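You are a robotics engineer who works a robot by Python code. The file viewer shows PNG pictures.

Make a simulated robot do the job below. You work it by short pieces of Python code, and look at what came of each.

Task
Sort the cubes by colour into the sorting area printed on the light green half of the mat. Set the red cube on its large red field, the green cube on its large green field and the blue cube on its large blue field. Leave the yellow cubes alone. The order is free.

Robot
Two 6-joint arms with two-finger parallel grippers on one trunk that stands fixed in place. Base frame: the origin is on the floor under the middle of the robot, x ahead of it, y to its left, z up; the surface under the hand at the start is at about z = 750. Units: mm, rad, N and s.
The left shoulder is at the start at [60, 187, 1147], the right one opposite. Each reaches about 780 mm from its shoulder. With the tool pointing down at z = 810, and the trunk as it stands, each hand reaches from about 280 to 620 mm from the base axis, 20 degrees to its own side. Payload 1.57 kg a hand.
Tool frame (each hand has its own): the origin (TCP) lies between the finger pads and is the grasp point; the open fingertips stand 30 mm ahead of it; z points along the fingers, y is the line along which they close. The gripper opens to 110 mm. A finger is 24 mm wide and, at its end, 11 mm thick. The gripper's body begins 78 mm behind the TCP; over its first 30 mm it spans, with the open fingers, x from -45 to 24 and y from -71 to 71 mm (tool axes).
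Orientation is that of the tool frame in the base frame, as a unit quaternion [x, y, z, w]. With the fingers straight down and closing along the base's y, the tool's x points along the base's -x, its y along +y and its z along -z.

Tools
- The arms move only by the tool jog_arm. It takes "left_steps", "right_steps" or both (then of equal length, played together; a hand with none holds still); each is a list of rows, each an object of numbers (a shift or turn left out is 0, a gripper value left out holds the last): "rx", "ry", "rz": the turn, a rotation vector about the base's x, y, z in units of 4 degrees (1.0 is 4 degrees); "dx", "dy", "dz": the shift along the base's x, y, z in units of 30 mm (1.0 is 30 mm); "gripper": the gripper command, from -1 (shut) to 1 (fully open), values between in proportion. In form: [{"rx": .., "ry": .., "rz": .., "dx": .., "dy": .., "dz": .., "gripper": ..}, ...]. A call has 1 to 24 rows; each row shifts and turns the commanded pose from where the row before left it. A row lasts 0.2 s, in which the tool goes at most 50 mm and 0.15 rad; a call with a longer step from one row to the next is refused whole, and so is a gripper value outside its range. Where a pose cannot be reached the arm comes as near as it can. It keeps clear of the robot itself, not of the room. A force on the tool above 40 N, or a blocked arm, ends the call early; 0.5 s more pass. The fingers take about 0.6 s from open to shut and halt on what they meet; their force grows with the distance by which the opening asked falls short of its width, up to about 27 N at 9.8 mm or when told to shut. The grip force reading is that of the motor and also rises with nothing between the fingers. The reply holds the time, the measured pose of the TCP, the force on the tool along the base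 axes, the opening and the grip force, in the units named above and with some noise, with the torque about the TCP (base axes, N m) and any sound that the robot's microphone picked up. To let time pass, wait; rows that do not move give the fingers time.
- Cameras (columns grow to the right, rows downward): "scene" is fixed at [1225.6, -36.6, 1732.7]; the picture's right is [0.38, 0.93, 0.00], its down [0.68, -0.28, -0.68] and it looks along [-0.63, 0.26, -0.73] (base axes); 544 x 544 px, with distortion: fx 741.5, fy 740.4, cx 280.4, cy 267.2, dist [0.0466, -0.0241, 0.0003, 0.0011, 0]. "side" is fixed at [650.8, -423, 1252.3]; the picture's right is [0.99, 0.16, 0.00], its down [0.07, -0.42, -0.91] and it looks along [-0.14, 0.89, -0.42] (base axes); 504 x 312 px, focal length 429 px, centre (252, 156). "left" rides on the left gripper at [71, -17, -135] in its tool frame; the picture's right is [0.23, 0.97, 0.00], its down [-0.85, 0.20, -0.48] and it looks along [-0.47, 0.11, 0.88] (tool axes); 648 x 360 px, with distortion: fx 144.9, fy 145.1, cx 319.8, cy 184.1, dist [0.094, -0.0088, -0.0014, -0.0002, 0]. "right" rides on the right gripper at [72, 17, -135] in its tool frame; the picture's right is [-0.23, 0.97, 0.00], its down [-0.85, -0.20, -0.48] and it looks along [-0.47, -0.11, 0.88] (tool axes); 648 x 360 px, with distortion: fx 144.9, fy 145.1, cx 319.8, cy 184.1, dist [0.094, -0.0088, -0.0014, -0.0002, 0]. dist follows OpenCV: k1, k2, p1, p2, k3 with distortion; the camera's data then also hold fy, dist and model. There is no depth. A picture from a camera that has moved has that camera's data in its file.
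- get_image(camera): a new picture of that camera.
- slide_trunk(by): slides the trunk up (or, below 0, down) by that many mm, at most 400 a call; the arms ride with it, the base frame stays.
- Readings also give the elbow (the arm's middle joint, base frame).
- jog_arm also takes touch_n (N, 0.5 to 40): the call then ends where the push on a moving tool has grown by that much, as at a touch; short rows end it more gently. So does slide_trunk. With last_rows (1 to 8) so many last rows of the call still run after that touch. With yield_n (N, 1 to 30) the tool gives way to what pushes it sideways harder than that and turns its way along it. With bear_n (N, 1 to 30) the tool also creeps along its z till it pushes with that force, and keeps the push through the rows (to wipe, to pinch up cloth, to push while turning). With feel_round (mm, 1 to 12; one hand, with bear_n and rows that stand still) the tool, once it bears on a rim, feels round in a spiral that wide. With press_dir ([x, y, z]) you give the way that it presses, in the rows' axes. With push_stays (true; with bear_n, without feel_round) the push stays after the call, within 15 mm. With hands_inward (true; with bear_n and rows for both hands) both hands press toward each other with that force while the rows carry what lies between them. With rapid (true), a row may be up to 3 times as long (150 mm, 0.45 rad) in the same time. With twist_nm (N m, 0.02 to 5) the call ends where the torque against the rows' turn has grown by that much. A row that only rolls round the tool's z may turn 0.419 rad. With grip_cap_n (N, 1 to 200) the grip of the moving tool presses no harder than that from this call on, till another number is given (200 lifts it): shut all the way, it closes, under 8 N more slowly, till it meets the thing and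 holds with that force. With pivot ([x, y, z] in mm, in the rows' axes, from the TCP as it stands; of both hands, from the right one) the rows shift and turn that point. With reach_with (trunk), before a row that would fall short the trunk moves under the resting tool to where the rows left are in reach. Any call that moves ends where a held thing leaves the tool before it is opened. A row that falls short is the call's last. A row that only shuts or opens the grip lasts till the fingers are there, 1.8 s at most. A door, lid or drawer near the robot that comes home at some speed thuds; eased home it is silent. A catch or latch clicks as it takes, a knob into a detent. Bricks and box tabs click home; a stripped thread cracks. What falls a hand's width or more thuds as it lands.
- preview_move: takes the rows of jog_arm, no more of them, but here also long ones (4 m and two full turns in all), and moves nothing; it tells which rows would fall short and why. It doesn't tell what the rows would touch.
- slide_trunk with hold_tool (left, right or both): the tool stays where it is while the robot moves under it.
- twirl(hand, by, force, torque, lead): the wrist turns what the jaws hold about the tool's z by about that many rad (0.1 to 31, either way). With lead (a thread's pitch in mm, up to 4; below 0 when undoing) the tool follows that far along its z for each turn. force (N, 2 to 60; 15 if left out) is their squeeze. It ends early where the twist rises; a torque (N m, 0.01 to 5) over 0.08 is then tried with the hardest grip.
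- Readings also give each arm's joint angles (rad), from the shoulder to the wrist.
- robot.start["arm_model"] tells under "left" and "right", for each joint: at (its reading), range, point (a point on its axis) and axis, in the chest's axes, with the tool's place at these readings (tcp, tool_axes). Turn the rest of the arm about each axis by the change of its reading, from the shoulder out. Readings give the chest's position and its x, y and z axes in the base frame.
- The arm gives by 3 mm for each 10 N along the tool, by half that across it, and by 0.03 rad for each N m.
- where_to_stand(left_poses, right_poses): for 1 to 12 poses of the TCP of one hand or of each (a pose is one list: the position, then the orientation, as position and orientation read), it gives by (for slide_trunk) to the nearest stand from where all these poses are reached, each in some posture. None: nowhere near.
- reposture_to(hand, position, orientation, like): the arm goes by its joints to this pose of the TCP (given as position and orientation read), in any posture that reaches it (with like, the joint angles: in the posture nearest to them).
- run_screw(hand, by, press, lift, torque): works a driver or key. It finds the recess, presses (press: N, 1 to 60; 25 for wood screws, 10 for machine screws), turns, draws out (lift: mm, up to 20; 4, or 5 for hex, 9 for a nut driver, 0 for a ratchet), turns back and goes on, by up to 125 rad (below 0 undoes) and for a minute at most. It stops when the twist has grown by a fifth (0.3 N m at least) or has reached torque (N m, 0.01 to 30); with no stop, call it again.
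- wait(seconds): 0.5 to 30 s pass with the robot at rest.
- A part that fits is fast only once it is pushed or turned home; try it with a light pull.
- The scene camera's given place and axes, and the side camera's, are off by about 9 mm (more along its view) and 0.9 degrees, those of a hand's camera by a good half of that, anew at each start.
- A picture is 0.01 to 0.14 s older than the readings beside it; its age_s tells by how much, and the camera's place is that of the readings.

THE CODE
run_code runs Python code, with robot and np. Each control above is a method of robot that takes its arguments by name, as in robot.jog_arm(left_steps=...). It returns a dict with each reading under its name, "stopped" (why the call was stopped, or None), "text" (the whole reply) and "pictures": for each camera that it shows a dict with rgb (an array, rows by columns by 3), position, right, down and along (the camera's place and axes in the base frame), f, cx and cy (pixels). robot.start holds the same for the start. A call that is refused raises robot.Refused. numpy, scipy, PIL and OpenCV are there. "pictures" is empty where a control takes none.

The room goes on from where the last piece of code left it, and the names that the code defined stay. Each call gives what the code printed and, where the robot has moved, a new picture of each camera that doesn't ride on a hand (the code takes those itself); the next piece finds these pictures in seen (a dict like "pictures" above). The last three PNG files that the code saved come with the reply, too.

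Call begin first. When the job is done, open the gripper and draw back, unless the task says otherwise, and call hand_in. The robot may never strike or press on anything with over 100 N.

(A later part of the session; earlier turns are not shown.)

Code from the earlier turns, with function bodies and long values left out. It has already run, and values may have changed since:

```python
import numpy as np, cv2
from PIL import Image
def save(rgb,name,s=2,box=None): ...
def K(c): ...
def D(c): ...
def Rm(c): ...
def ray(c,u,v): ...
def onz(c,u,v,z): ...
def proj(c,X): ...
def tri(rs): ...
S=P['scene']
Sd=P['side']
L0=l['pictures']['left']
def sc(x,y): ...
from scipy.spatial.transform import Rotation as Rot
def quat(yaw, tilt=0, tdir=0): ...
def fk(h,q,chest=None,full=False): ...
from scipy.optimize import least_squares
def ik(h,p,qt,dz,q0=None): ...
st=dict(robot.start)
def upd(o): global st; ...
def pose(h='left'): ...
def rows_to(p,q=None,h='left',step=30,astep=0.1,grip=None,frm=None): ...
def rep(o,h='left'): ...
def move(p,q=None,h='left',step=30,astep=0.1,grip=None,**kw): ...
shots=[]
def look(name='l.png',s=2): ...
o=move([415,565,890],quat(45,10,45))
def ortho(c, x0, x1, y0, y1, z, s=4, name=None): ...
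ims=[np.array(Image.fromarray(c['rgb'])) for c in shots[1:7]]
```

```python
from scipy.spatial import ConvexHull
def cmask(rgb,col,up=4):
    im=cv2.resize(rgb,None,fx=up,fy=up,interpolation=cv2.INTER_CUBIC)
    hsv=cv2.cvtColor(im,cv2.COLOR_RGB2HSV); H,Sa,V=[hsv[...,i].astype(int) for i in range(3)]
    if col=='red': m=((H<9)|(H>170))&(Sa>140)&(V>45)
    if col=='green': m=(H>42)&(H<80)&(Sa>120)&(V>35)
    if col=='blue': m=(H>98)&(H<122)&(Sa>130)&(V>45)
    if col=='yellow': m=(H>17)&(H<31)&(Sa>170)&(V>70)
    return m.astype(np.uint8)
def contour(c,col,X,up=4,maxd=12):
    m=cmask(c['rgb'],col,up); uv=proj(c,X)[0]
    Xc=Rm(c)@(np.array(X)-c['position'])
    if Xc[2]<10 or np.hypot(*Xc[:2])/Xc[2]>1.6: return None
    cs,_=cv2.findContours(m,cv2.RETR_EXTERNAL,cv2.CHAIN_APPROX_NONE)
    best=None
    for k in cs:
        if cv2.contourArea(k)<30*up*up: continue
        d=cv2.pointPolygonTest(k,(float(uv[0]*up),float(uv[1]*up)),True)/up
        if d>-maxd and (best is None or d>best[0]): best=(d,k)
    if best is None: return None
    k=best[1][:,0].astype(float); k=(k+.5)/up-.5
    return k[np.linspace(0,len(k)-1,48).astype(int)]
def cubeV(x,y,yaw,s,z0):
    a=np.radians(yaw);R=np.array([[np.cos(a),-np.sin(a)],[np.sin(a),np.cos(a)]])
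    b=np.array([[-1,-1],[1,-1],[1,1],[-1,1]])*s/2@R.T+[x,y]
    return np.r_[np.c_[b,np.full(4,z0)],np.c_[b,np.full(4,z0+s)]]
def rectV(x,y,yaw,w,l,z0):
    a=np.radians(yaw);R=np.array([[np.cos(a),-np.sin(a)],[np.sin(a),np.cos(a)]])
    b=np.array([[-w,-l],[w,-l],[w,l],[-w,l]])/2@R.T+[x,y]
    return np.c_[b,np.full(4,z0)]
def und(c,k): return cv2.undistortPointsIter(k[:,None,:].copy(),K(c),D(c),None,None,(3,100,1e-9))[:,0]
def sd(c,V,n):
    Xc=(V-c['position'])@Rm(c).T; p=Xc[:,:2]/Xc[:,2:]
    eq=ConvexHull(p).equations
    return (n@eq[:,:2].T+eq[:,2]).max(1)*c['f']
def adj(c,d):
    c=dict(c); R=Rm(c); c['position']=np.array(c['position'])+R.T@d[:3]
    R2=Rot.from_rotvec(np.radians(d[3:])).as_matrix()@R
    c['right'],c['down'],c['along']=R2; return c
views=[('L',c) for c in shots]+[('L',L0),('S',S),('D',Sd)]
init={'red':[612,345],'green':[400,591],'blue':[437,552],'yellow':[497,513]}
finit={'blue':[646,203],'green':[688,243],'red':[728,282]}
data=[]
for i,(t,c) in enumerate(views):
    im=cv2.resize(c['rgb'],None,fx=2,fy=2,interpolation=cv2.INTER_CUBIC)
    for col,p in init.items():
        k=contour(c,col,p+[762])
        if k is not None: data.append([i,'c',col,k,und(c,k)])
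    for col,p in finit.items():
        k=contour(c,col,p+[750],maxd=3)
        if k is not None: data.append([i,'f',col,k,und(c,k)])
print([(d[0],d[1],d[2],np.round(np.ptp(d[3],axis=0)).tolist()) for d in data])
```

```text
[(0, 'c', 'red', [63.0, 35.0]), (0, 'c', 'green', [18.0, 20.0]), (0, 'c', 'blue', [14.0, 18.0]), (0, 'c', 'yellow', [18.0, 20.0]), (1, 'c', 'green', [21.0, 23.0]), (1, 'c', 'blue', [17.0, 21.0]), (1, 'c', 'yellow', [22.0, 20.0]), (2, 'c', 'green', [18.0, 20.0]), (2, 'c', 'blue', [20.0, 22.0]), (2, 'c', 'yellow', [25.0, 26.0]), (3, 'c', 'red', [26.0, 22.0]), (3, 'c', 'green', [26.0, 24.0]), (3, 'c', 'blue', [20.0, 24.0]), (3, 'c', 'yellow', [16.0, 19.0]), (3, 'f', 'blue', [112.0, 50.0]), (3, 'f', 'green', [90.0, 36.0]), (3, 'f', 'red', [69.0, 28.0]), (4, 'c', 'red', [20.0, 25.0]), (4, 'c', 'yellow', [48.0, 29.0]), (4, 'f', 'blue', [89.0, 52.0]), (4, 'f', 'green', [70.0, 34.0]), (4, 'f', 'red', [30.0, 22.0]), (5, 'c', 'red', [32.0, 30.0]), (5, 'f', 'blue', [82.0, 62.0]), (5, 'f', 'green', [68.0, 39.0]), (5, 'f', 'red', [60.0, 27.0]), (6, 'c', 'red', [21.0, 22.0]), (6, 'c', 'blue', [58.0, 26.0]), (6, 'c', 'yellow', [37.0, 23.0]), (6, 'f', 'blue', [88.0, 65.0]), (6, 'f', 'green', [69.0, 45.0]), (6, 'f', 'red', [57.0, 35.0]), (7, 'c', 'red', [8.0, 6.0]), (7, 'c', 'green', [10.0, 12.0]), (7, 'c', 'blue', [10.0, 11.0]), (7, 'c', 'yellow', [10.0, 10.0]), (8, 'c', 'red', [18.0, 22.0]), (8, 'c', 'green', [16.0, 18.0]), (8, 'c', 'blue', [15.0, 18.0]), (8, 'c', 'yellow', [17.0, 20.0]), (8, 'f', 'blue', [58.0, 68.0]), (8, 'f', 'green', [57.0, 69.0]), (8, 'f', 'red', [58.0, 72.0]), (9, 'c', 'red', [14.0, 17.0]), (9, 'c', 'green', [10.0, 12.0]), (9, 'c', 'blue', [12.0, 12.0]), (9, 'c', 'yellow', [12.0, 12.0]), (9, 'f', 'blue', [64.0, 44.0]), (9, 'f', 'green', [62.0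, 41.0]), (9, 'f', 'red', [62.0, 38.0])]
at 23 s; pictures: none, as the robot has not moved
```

```python
bad={(1,'c','yellow'),(3,'f','red'),(4,'f','red'),(7,'c','red'),(6,'f','red')}
use=[d for d in data if tuple(d[:3]) not in bad]
cols=['red','green','blue','yellow']; fc=['blue','green','red']
def unpack(x):
    cam={'L':x[0:6],'S':x[6:12],'D':x[12:18]}; z0,s=x[18],x[19]
    cu={c:x[20+3*i:23+3*i] for i,c in enumerate(cols)}
    fl={c:x[32+2*i:34+2*i] for i,c in enumerate(fc)}; fy,fw,fl_=x[38:41]
    bias={'L':x[41],'S':x[42],'D':x[43]}
    return cam,z0,s,cu,fl,fy,fw,fl_,bias
def res(x):
    cam,z0,s,cu,fl,fy,fw,fL,bias=unpack(x); out=[]
    cs=[adj(c,cam[t]) for t,c in views]
    for i,kind,col,k,n in use:
        V=cubeV(*cu[col],s,z0) if kind=='c' else rectV(*fl[col],fy,fw,fL,z0)
        sc_=1/(1+np.sum(n**2,1))**.5
        out.append((sd(cs[i],V,n)-bias[views[i][0]])*sc_)
    out.append(np.r_[x[0:3]/3,x[3:6]/.35,x[6:9]/6,x[9:12]/.6,x[12:15]/6,x[15:18]/.6,x[41:44]/.2]*1.5)
    return np.concatenate(out)
best=None
for y0 in (10,55):
    x0=np.r_[np.zeros(18),750,25,np.concatenate([init[c]+[y0] for c in cols]),np.concatenate([finit[c] for c in fc]),44,53,115,0,0,0]
    s_=least_squares(res,x0,loss='soft_l1',f_scale=.7,max_nfev=40)
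    print(s_.cost,unpack(s_.x))
    if best is None or s_.cost<best.cost: best=s_
rr=res(best.x)
print([(d[0],d[1],d[2],round(float(np.sqrt(np.mean(rr[48*i:48*i+48]**2))),1)) for i,d in enumerate(use)])
```

```text
119.0049468264537 ({'L': array([ 3.44, -0.36,  3.29, -0.15, -0.42,  0.39]), 'S': array([-3.16, 11.33,  1.05,  0.12, -0.39,  0.58]), 'D': array([-5.52, -1.04, 14.92, -0.33,  0.26, -0.28])}, np.float64(756.1019665208066), np.float64(23.953440560319475), {'red': array([614.51, 349.78,  -6.42]), 'green': array([397.14, 593.94,  34.9 ]), 'blue': array([433.21, 556.34, -33.45]), 'yellow': array([492.  , 518.67,  44.62])}, {'blue': array([654.41, 205.87]), 'green': array([693.67, 245.18]), 'red': array([733.67, 283.91])}, np.float64(44.639715868255635), np.float64(53.421104412755625), np.float64(114.72546535557082), {'L': np.float64(-0.7538835645941588), 'S': np.float64(-0.674852928242885), 'D': np.float64(-0.5876673490602312)})
118.98310642458685 ({'L': array([ 3.45, -0.34,  3.28, -0.15, -0.41,  0.39]), 'S': array([-3.12, 11.56,  1.09,  0.11, -0.39,  0.57]), 'D': array([-5.53, -1.08, 14.98, -0.33,  0.26, -0.28])}, np.float64(756.1344152565849), np.float64(23.94417021858632), {'red': array([614.51, 349.79,  83.58]), 'green': array([397.17, 593.93,  35.38]), 'blue': array([433.21, 556.35,  56.54]), 'yellow': array([492.  , 518.68,  44.62])}, {'blue': array([654.4 , 205.88]), 'green': array([693.66, 245.19]), 'red': array([733.66, 283.9 ])}, np.float64(44.637072667766105), np.float64(53.40499576663582), np.float64(114.70775545910584), {'L': np.float64(-0.7498836119661029), 'S': np.float64(-0.6700354012175207), 'D': np.float64(-0.5864989506501376)})
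[(0, 'c', 'red', 0.4), (0, 'c', 'green', 0.5), (0, 'c', 'blue', 0.5), (0, 'c', 'yellow', 0.3), (1, 'c', 'green', 0.2), (1, 'c', 'blue', 0.3), (2, 'c', 'green', 0.3), (2, 'c', 'blue', 0.3), (2, 'c', 'yellow', 0.3), (3, 'c', 'red', 0.3), (3, 'c', 'green', 0.2), (3, 'c', 'blue', 0.3), (3, 'c', 'yellow', 0.5), (3, 'f', 'blue', 0.2), (3, 'f', 'green', 0.3), (4, 'c', 'red', 0.4), (4, 'c', 'yellow', 0.4), (4, 'f', 'blue', 0.2), (4, 'f', 'green', 0.5), (5, 'c', 'red', 0.4), (5, 'f', 'blue', 0.2), (5, 'f', 'green', 0.1), (5, 'f', 'red', 0.3), (6, 'c', 'red', 0.4), (6, 'c', 'blue', 0.2), (6, 'c', 'yellow', 0.3), (6, 'f', 'blue', 0.2), (6, 'f', 'green', 0.1), (7, 'c', 'green', 0.4), (7, 'c', 'blue', 0.4), (7, 'c', 'yellow', 0.4), (8, 'c', 'red', 0.2), (8, 'c', 'green', 0.5), (8, 'c', 'blue', 0.3), (8, 'c', 'yellow', 0.4), (8, 'f', 'blue', 0.2), (8, 'f', 'green', 0.1), (8, 'f', 'red', 0.2), (9, 'c', 'red', 0.4), (9, 'c', 'green', 0.5), (9, 'c', 'blue', 0.3), (9, 'c', 'yellow', 0.5), (9, 'f', 'blue', 0.2), (9, 'f', 'green', 0.1), (9, 'f', 'red', 0.3)]
at 23 s; pictures: none, as the robot has not moved
```

```python
cam,z0,cs_,cu,fl,fy,fw,fL,bias=unpack(best.x)
Sc=adj(S,cam['S']);Dc=adj(Sd,cam['D'])
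def LC(c): return adj(c,cam['L'])
a=ortho(Sc,200,820,120,720,z0,1.6,'o1.png')
b=ortho(LC(shots[5]),540,720,280,460,z0,4); b2=ortho(LC(shots[4]),540,720,280,460,z0,4)
Image.fromarray(np.hstack([b,b2])).save('o2.png')
b=ortho(LC(shots[1]),350,530,470,650,z0+24,4); b2=ortho(LC(shots[3]),350,530,470,650,z0+24,4)
Image.fromarray(np.hstack([b,b2])).save('o3.png')
print('box corners',[tri([ray(Sc,*p),ray(Dc,*q)]) for p,q in [((367.5,208),(150+204/4,110+217/4)),((347.5,241.5),(150+272/4,110+268/4)),((299.5,227),(150+130/4,110+312/4)),((319,194),(150+46/4,110+259/4))]])
```

```text
box corners [(array([365.81, 490.71, 797.97]), [3.1, 3.1]), (array([427.81, 420.03, 800.86]), [1.2, 1.2]), (array([366.05, 354.58, 803.48]), [1.1, 1.1]), (array([290.66, 426.79, 794.  ]), [0.6, 0.6])]
at 23 s; pictures: o1.png, o2.png, o3.png
```

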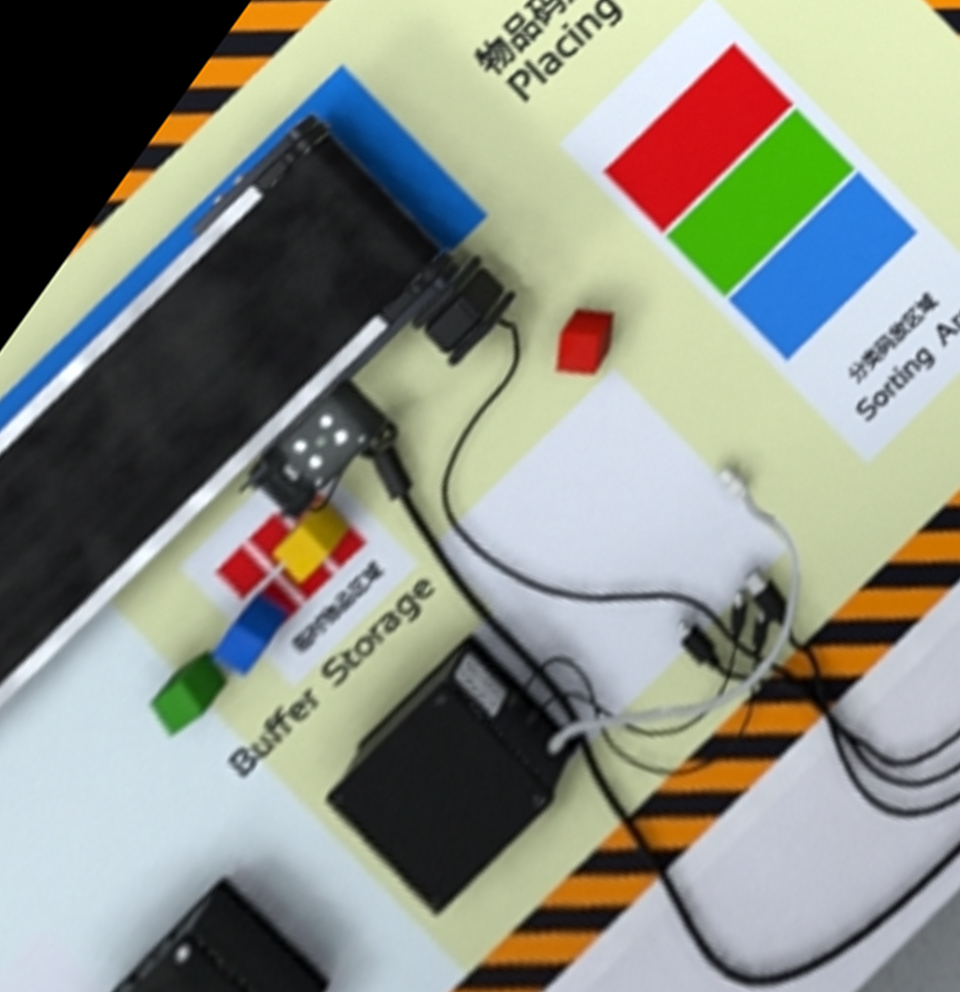

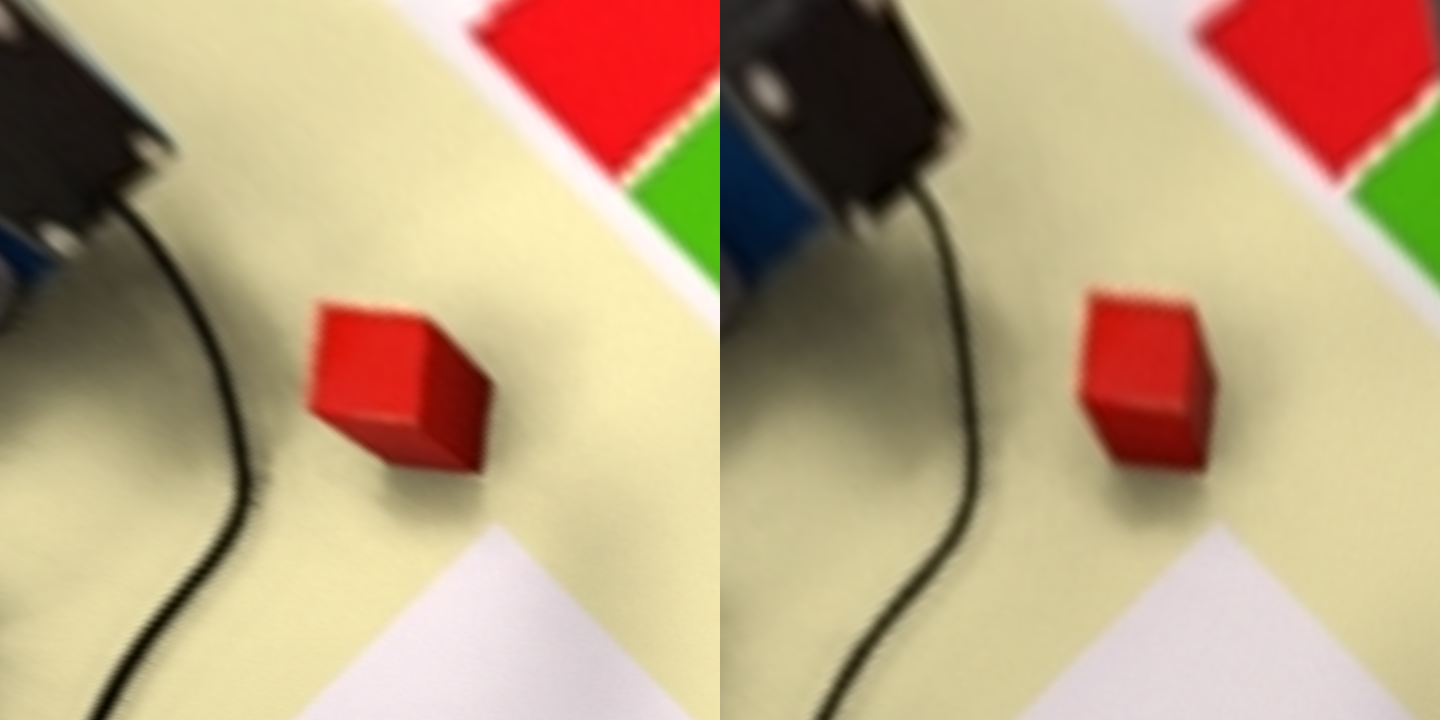

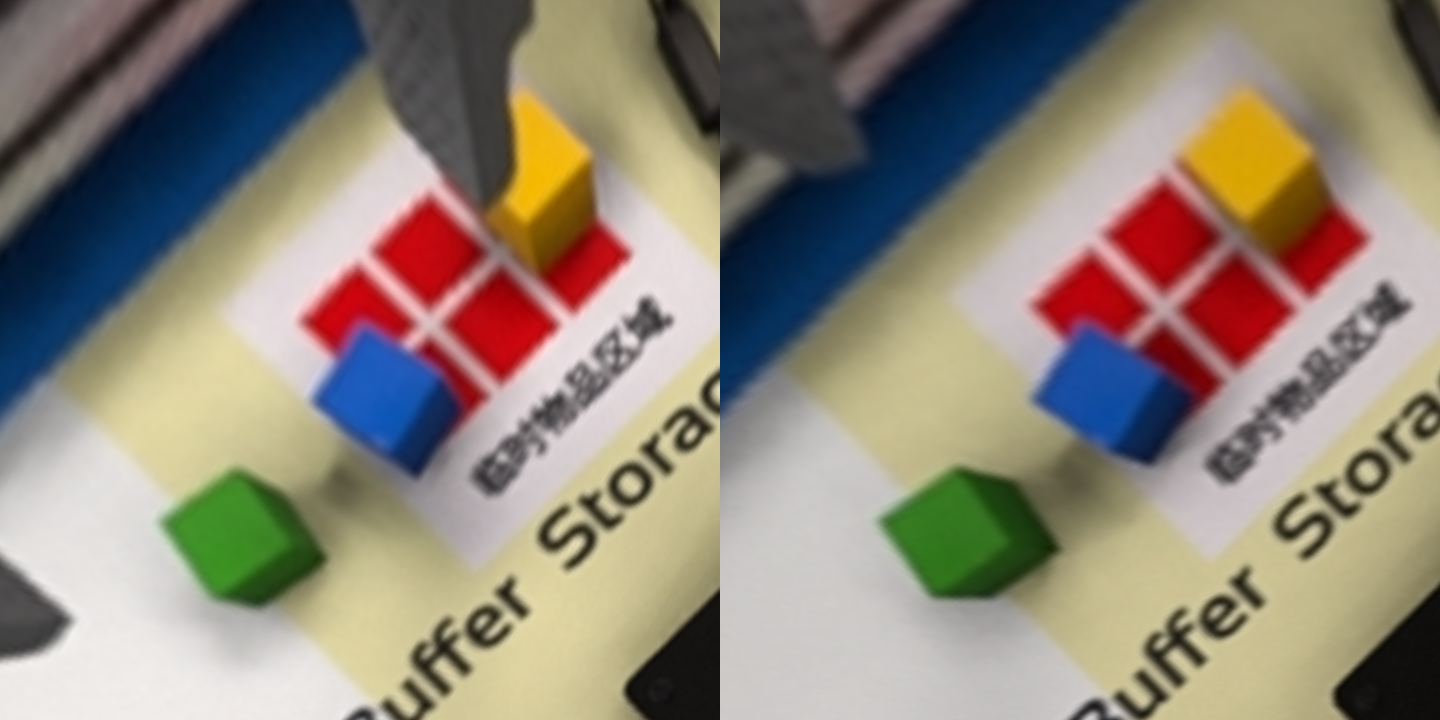

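```python
def gcmd(w): return w/55-1
def gpose(xy,yaw,tilt,z0,fwd=7,clear=2):
    q=quat(yaw,tilt,yaw); zt=Rot.from_quat(q).as_matrix()[:,2]; a=np.radians(yaw)
    Tp=np.array([xy[0]+fwd*np.cos(a),xy[1]+fwd*np.sin(a),z0+clear+12*np.sin(np.radians(tilt))])
    return Tp-30*zt,q
pg,qg=gpose(cu['red'][:2],-6.4,42,z0)
pf,qf=gpose(fl['red'],8,42,z0)
print(pg,pf)
rows=rows_to(pg+[0,0,40],qg); rows2=rows_to(pg,qg,frm=(pg+[0,0,40],qg),step=100)+rows_to(pg+[0,0,50],qg,frm=(pg,qg),step=100)+rows_to(pf+[0,0,50],qf,frm=(pg+[0,0,50],qg),step=60)+rows_to(pf,qf,frm=(pf+[0,0,50],qf),step=100)
t=robot.preview_move(left_steps=rows+rows2)['text'];print(t)
print(ik('left',pf,qf,-120))
move(pg+[0,0,40],qg,grip=gcmd(42)); upd(robot.wait(seconds=0.5))
def overlay(c,Vs,name='l.png',box=(220,100,420,240),s=6):
    im=cv2.resize(c['rgb'],None,fx=s,fy=s,interpolation=cv2.INTER_CUBIC)
    for V in Vs:
        for u,v in proj(c,V): cv2.circle(im,(int((u+.5)*s),int((v+.5)*s)),3,(0,255,255),-1)
    Image.fromarray(im[box[1]*s:box[3]*s,box[0]*s:box[2]*s]).save(name)
def tips(c):
    R=Rot.from_quat(c['q']).as_matrix(); w=c['w']/2
    return np.array([c['tcp']+R@[x,sy*(w+t),30] for x in(-12,12) for sy in(-1,1) for t in (0,11)])
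c=look(); overlay(LC(c),[cubeV(*cu['red'],cs_,z0),tips(c)],'l2.png')
```

```text
[601.51 351.25 788.46] [720.71 282.08 788.46]
every row is in reach
(array([ 0.14,  1.24,  0.  ,  0.95,  0.01,  0.22, -0.01]), np.float64(1.0400545917268669e-12))
stop: None | p [599.8 353.2 829. ] q [0.053, 0.932, -0.022, 0.357] F [0.3, 0.3, -0.8] w 41.8 gf 0.0 chest [0.7, 1.1, 1027.9]
shot 7
at 25 s; pictures: scene, side, l.png, l2.png
```

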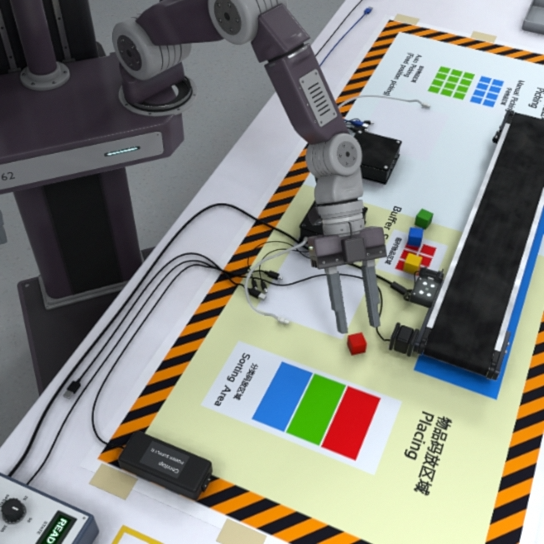

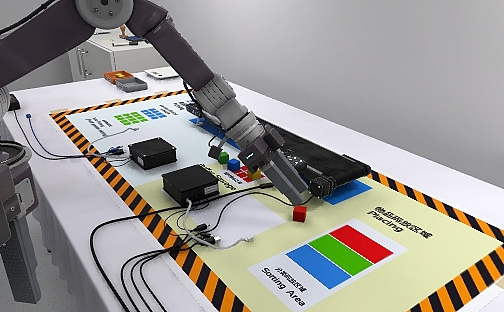

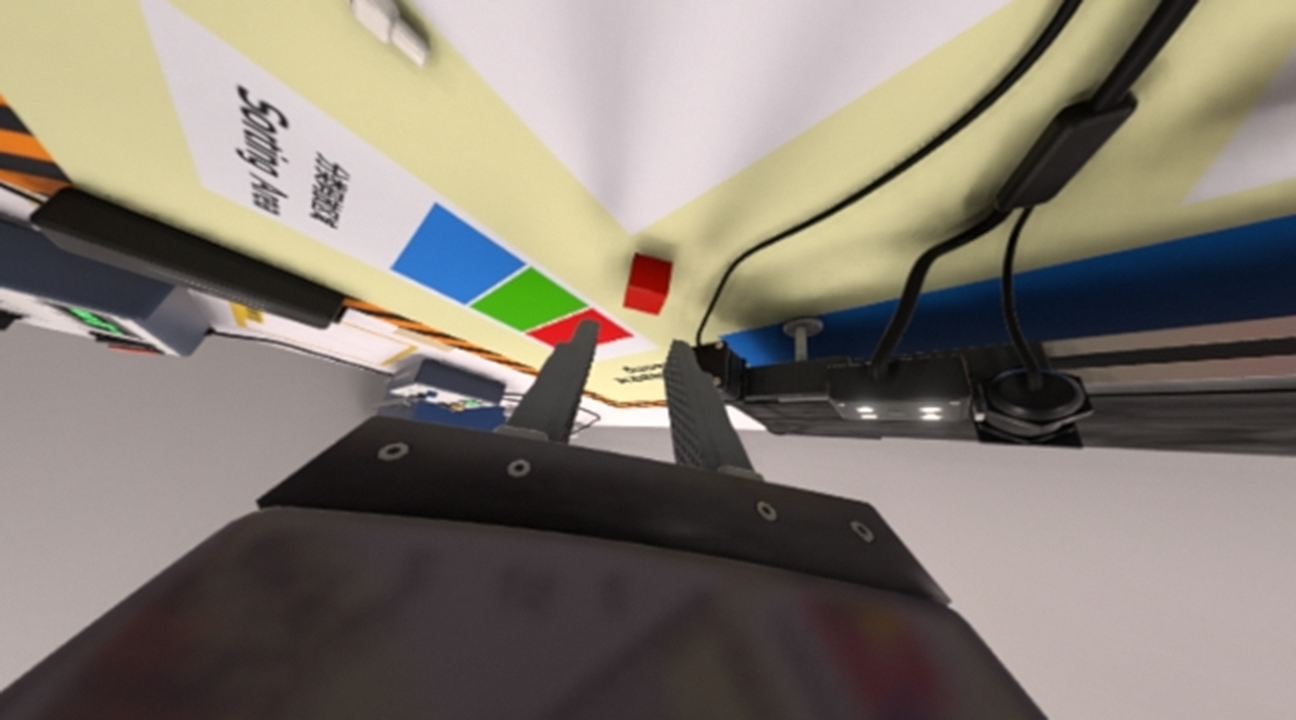

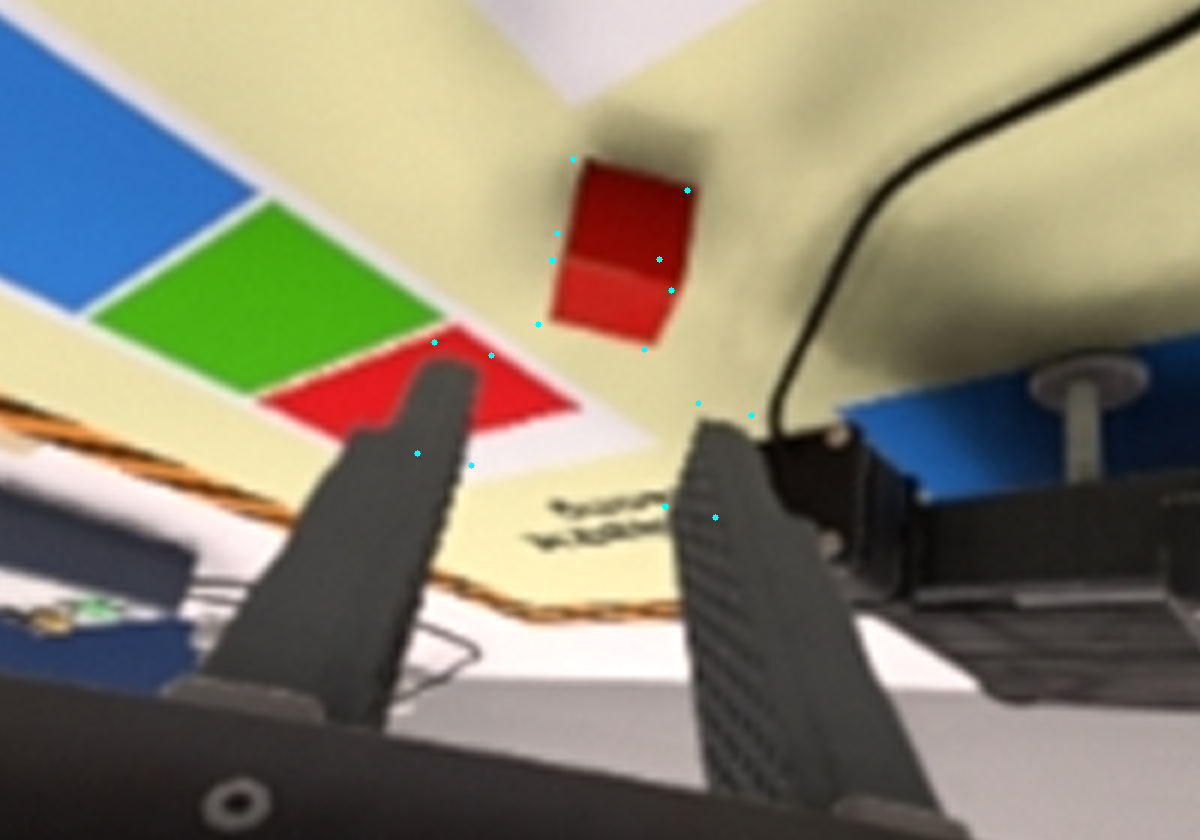

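```python
def fitcube(c,col,x0,z=None):
    c=LC(c); z=z0 if z is None else z
    k=contour(c,col,[x0[0],x0[1],z+12]); n=und(c,k)
    s_=least_squares(lambda x: sd(c,cubeV(*x,cs_,z),n)-bias['L'],x0,loss='soft_l1',f_scale=.5)
    return s_.x,float(np.sqrt(np.mean(s_.fun**2)))
def totool(c,u,v,xt=12):
    o,d=ray(LC(c),u,v); R=Rot.from_quat(c['q']).as_matrix(); o=R.T@(o-c['tcp']); d=R.T@d
    return o+d*(xt-o[0])/d[0]
for p in [(350,435),(392,425),(420,362),(478,365),(200,675),(385,722),(700,420),(745,430),(785,510),(825,530)]:
    print(p,totool(c,(p[0]/6+220-.5),(p[1]/6+100-.5)))
x,e=fitcube(c,'red',cu['red']); print(x,e)
pg,qg=gpose(x[:2],-6.4,42,z0)
move(pg+[0,0,14],qg,step=10,touch_n=4); upd(robot.wait(seconds=0.5))
c=look(); print(fitcube(c,'red',x)); overlay(LC(c),[cubeV(*x,cs_,z0),tips(c)],'l2.png')
```

```text
(350, 435) [ 12.   -36.58 -16.29]
(392, 425) [ 12.   -31.89  -9.97]
(420, 362) [ 12.   -32.64  18.3 ]
(478, 365) [ 12.   -22.78  23.52]
(200, 675) [ 12.   -36.53 -69.63]
(385, 722) [ 12.   -19.76 -71.7 ]
(700, 420) [12.   20.24 21.33]
(745, 430) [12.   29.23 21.38]
(785, 510) [12.   31.05 -9.83]
(825, 530) [ 12.    36.79 -13.91]
[612.78 351.93  80.46] 0.3402141740497448
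stop: None | p [600.3 352.5 800.1] q [0.053, 0.932, -0.022, 0.358] F [0.2, 0.1, 0.8] w 41.8 gf 0.1 chest [0.7, 1.2, 1027.9]
shot 8
(array([610.73, 351.88,  82.95]), 0.1685009025846166)
at 27 s; pictures: scene, side, l.png, l2.png
```

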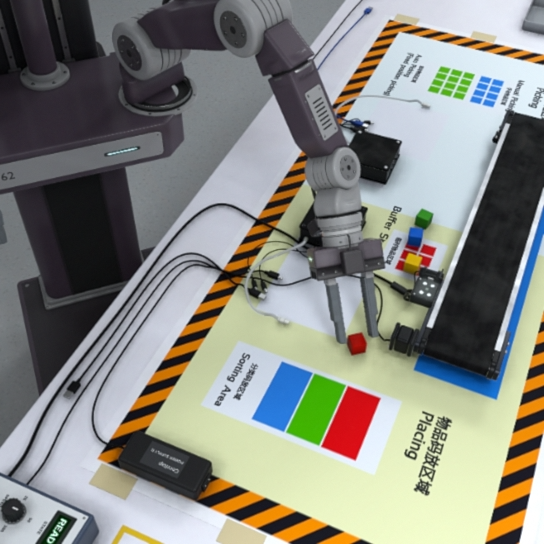

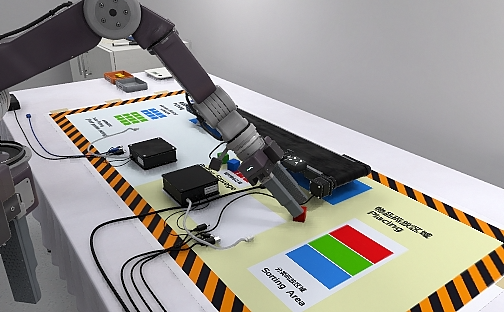

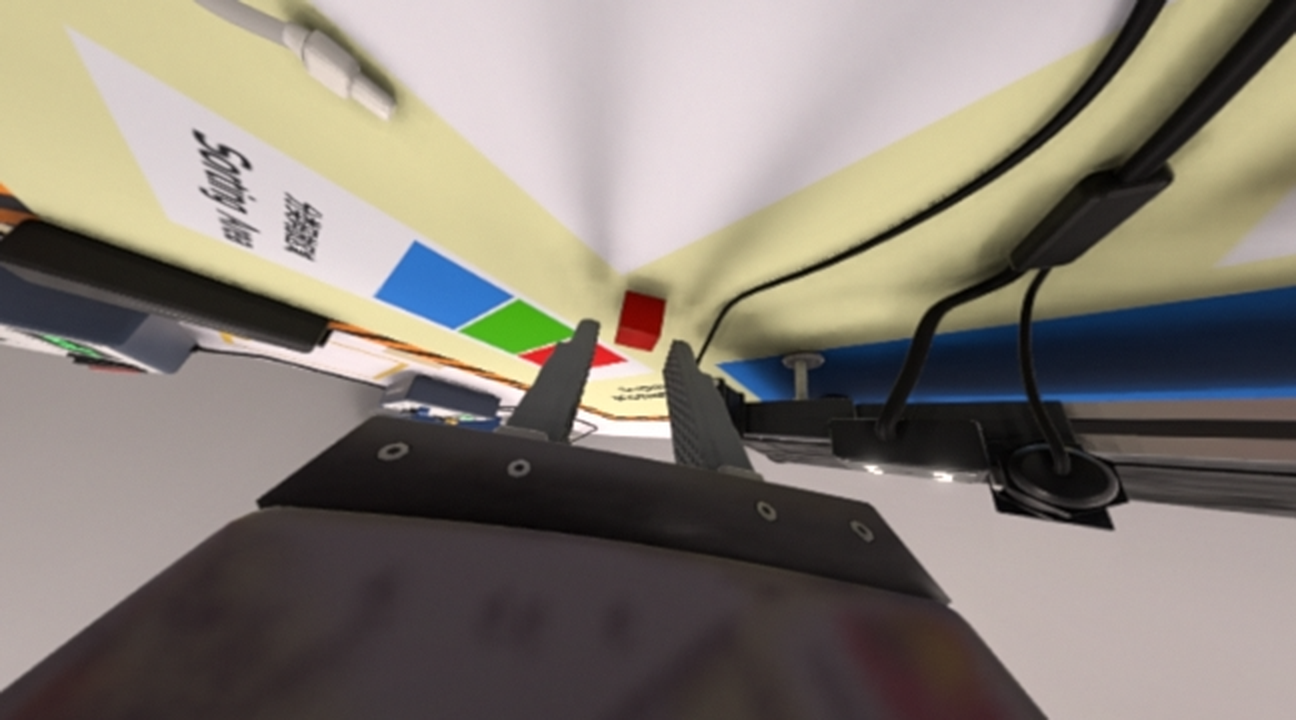

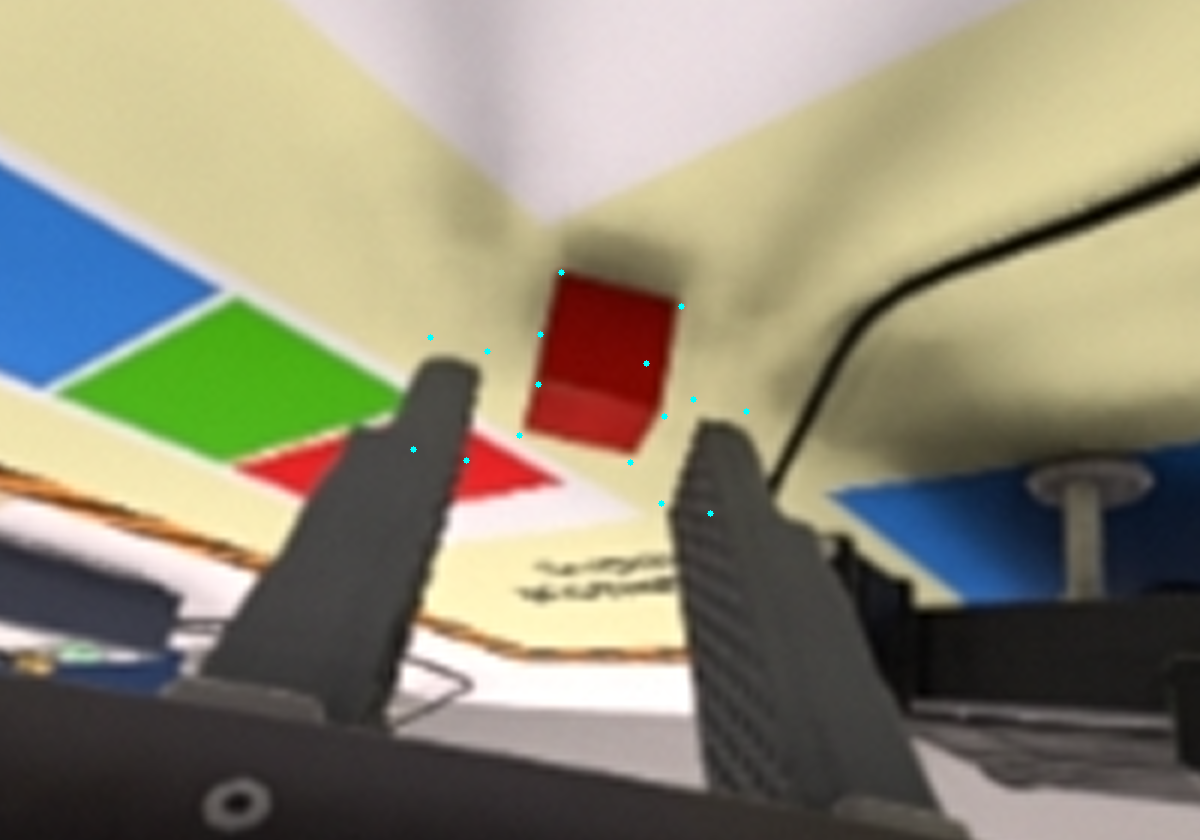

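```python
pg,qg=gpose([613,351.9],-6.4,42,z0)
o=move([pg[0],pg[1],776],qg,step=2,touch_n=2.5); print(o['text'])
upd(robot.wait(seconds=0.5)); rep(st)
c=look(); print(fitcube(c,'red',x)); overlay(LC(c),[cubeV(*x,cs_,z0),tips(c)],'l2.png')
```

```text
clock: 30.5
left_position: [601.1, 353.2, 780.7]
left_orientation: [0.053, 0.932, -0.019, 0.359]
left_wrist_force: [0.1, -0.3, 1.0]
left_ft_torque: [0.02, 0.04, 0.0]
left_grip_width: 41.8
left_finger_force: 0.3
left_joint angles: [0.452, 0.991, 0.0, 1.588, 1.81, 0.374, -2.265]
left_elbow: [292.2, 299.2, 1157.6]
right_position: [368.8, -190.6, 969.5]
right_orientation: [0.0, 1.0, -0.001, -0.002]
right_wrist_force: [0.5, 0.2, -0.4]
right_ft_torque: [0.0, 0.02, -0.01]
right_grip_width: 109.9
right_finger_force: 0.1
right_joint angles: [0.012, 0.138, 0.0, 1.943, -0.002, 1.061, -0.01]
right_elbow: [131.4, -187.1, 1305.8]
left joints allow a turn about the tool's z of: [0.698, -5.236]
trunk travel left (down, up): [-556.0, 434.0]
chest position: [0.6, 1.0, 1027.9]
chest axes: [[1.0, 0.0, -0.0012], [0.0, 1.0, -0.0004], [0.0012, 0.0004, 1.0]]
stopped in row 13 (left hand): the force on the tool changed by as much as was asked; the commanded pose now lies on the row's line, as far along as the tool got
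stop: stopped in row 13 (left hand): the force on the tool changed by as much as was asked; the commanded pose now lies on the row's line, as far along as the tool got | p [601.1 353.2 780.7] q [0.053, 0.932, -0.019, 0.359] F [0.1, -0.3, 1.0] w 41.8 gf 0.3 chest [0.6, 1.0, 1027.9]
clock: 30.5
left_position: [601.1, 353.2, 780.7]
left_orientation: [0.053, 0.932, -0.019, 0.359]
left_wrist_force: [0.1, -0.3, 1.0]
left_ft_torque: [0.02, 0.04, 0.0]
left_grip_width: 41.8
left_finger_force: 0.3
left_joint angles: [0.452, 0.991, 0.0, 1.588, 1.81, 0.374, -2.265]
left_elbow: [292.2, 299.2, 1157.6]
right_position: [368.8, -190.6, 969.5]
right_orientation: [0.0, 1.0, -0.001, -0.002]
right_wrist_force: [0.5, 0.2, -0.4]
right_ft_torque: [0.0, 0.02, -0.01]
right_grip_width: 109.9
right_finger_force: 0.1
right_joint angles: [0.012, 0.138, 0.0, 1.943, -0.002, 1.061, -0.01]
right_elbow: [131.4, -187.1, 1305.8]
left joints allow a turn about the tool's z of: [0.698, -5.236]
trunk travel left (down, up): [-556.0, 434.0]
chest position: [0.6, 1.0, 1027.9]
chest axes: [[1.0, 0.0, -0.0012], [0.0, 1.0, -0.0004], [0.0012, 0.0004, 1.0]]
stopped in row 13 (left hand): the force on the tool changed by as much as was asked; the commanded pose now lies on the row's line, as far along as the tool got
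stop: None | p [601.  353.5 780.7] q [0.052, 0.932, -0.018, 0.359] F [0.8, -0.4, 0.2] w 41.8 gf 0.0 chest [0.6, 1.0, 1027.9]
shot 9
(array([611.28, 350.99,  82.36]), 3.173346828431279)
at 31 s; pictures: scene, side, l.png, l2.png
```

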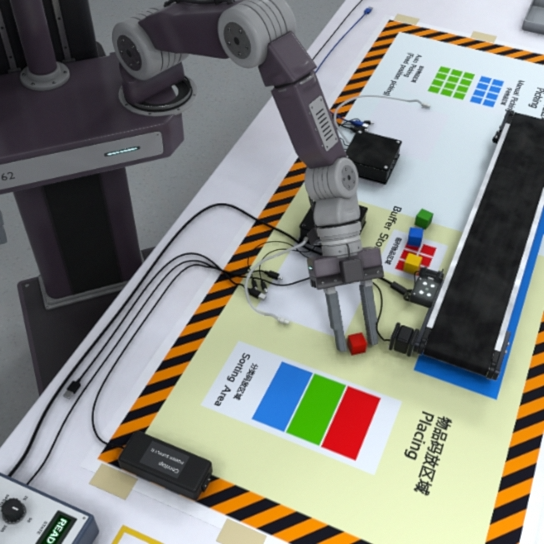

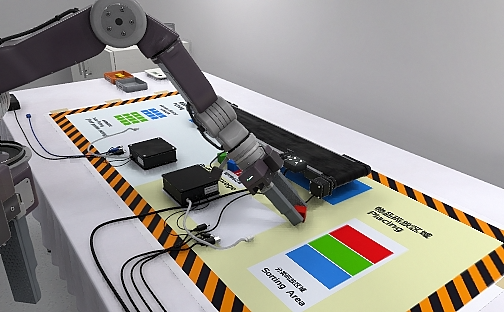

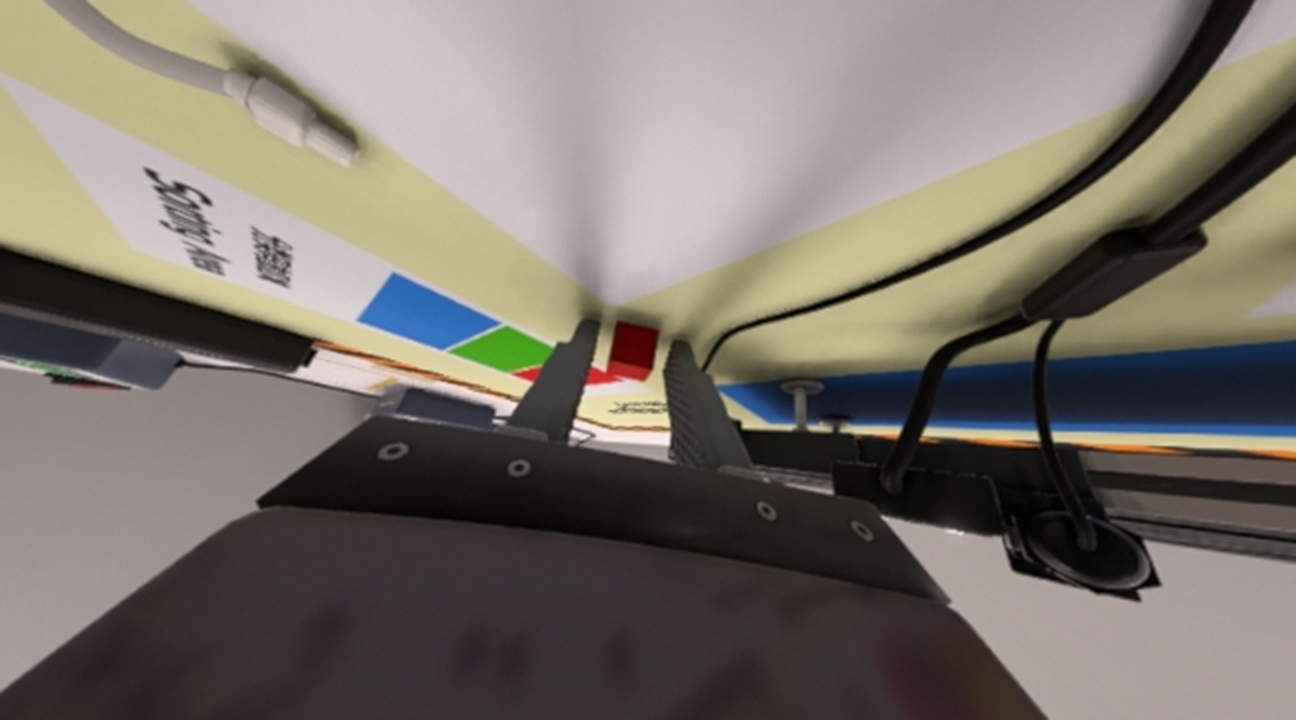

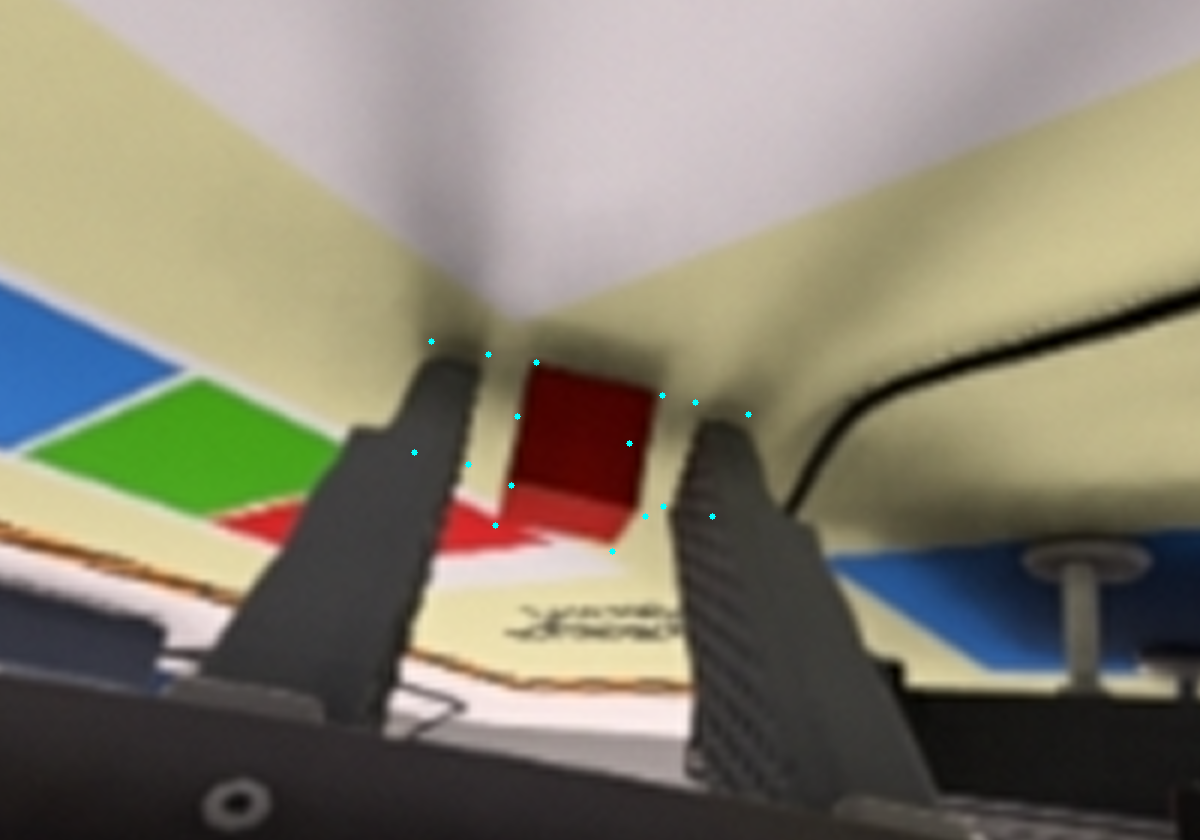

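```python
def jog(rows,**kw):
    o=upd(robot.jog_arm(left_steps=rows,**kw)); rep(o); return o
jog([dict(dz=2/30),{}])
jog([dict(gripper=-1),{},{}],grip_cap_n=14)
zg_red=st['left_position'][2]
c=look(); overlay(LC(c),[],'l1.png')
jog([dict(dz=10/30)]*2+[dict(dz=15/30)]*2)
c=look(); overlay(LC(c),[],'l2.png')
```

```text
stop: None | p [601.7 354.4 782.3] q [0.053, 0.932, -0.019, 0.359] F [-0.7, -0.8, 0.3] w 41.7 gf 0.1 chest [0.7, 1.1, 1027.9]
stop: None | p [602.  354.6 782. ] q [0.051, 0.932, -0.018, 0.357] F [0.2, -0.6, 0.2] w 24.6 gf 13.2 chest [0.7, 1.1, 1027.9]
shot 10
stop: None | p [599.7 354.7 832.4] q [0.052, 0.933, -0.017, 0.356] F [-0.2, 0.4, -0.2] w 24.6 gf 12.8 chest [0.7, 1.1, 1027.9]
shot 11
at 35 s; pictures: scene, side, l1.png, l.png, l2.png
```

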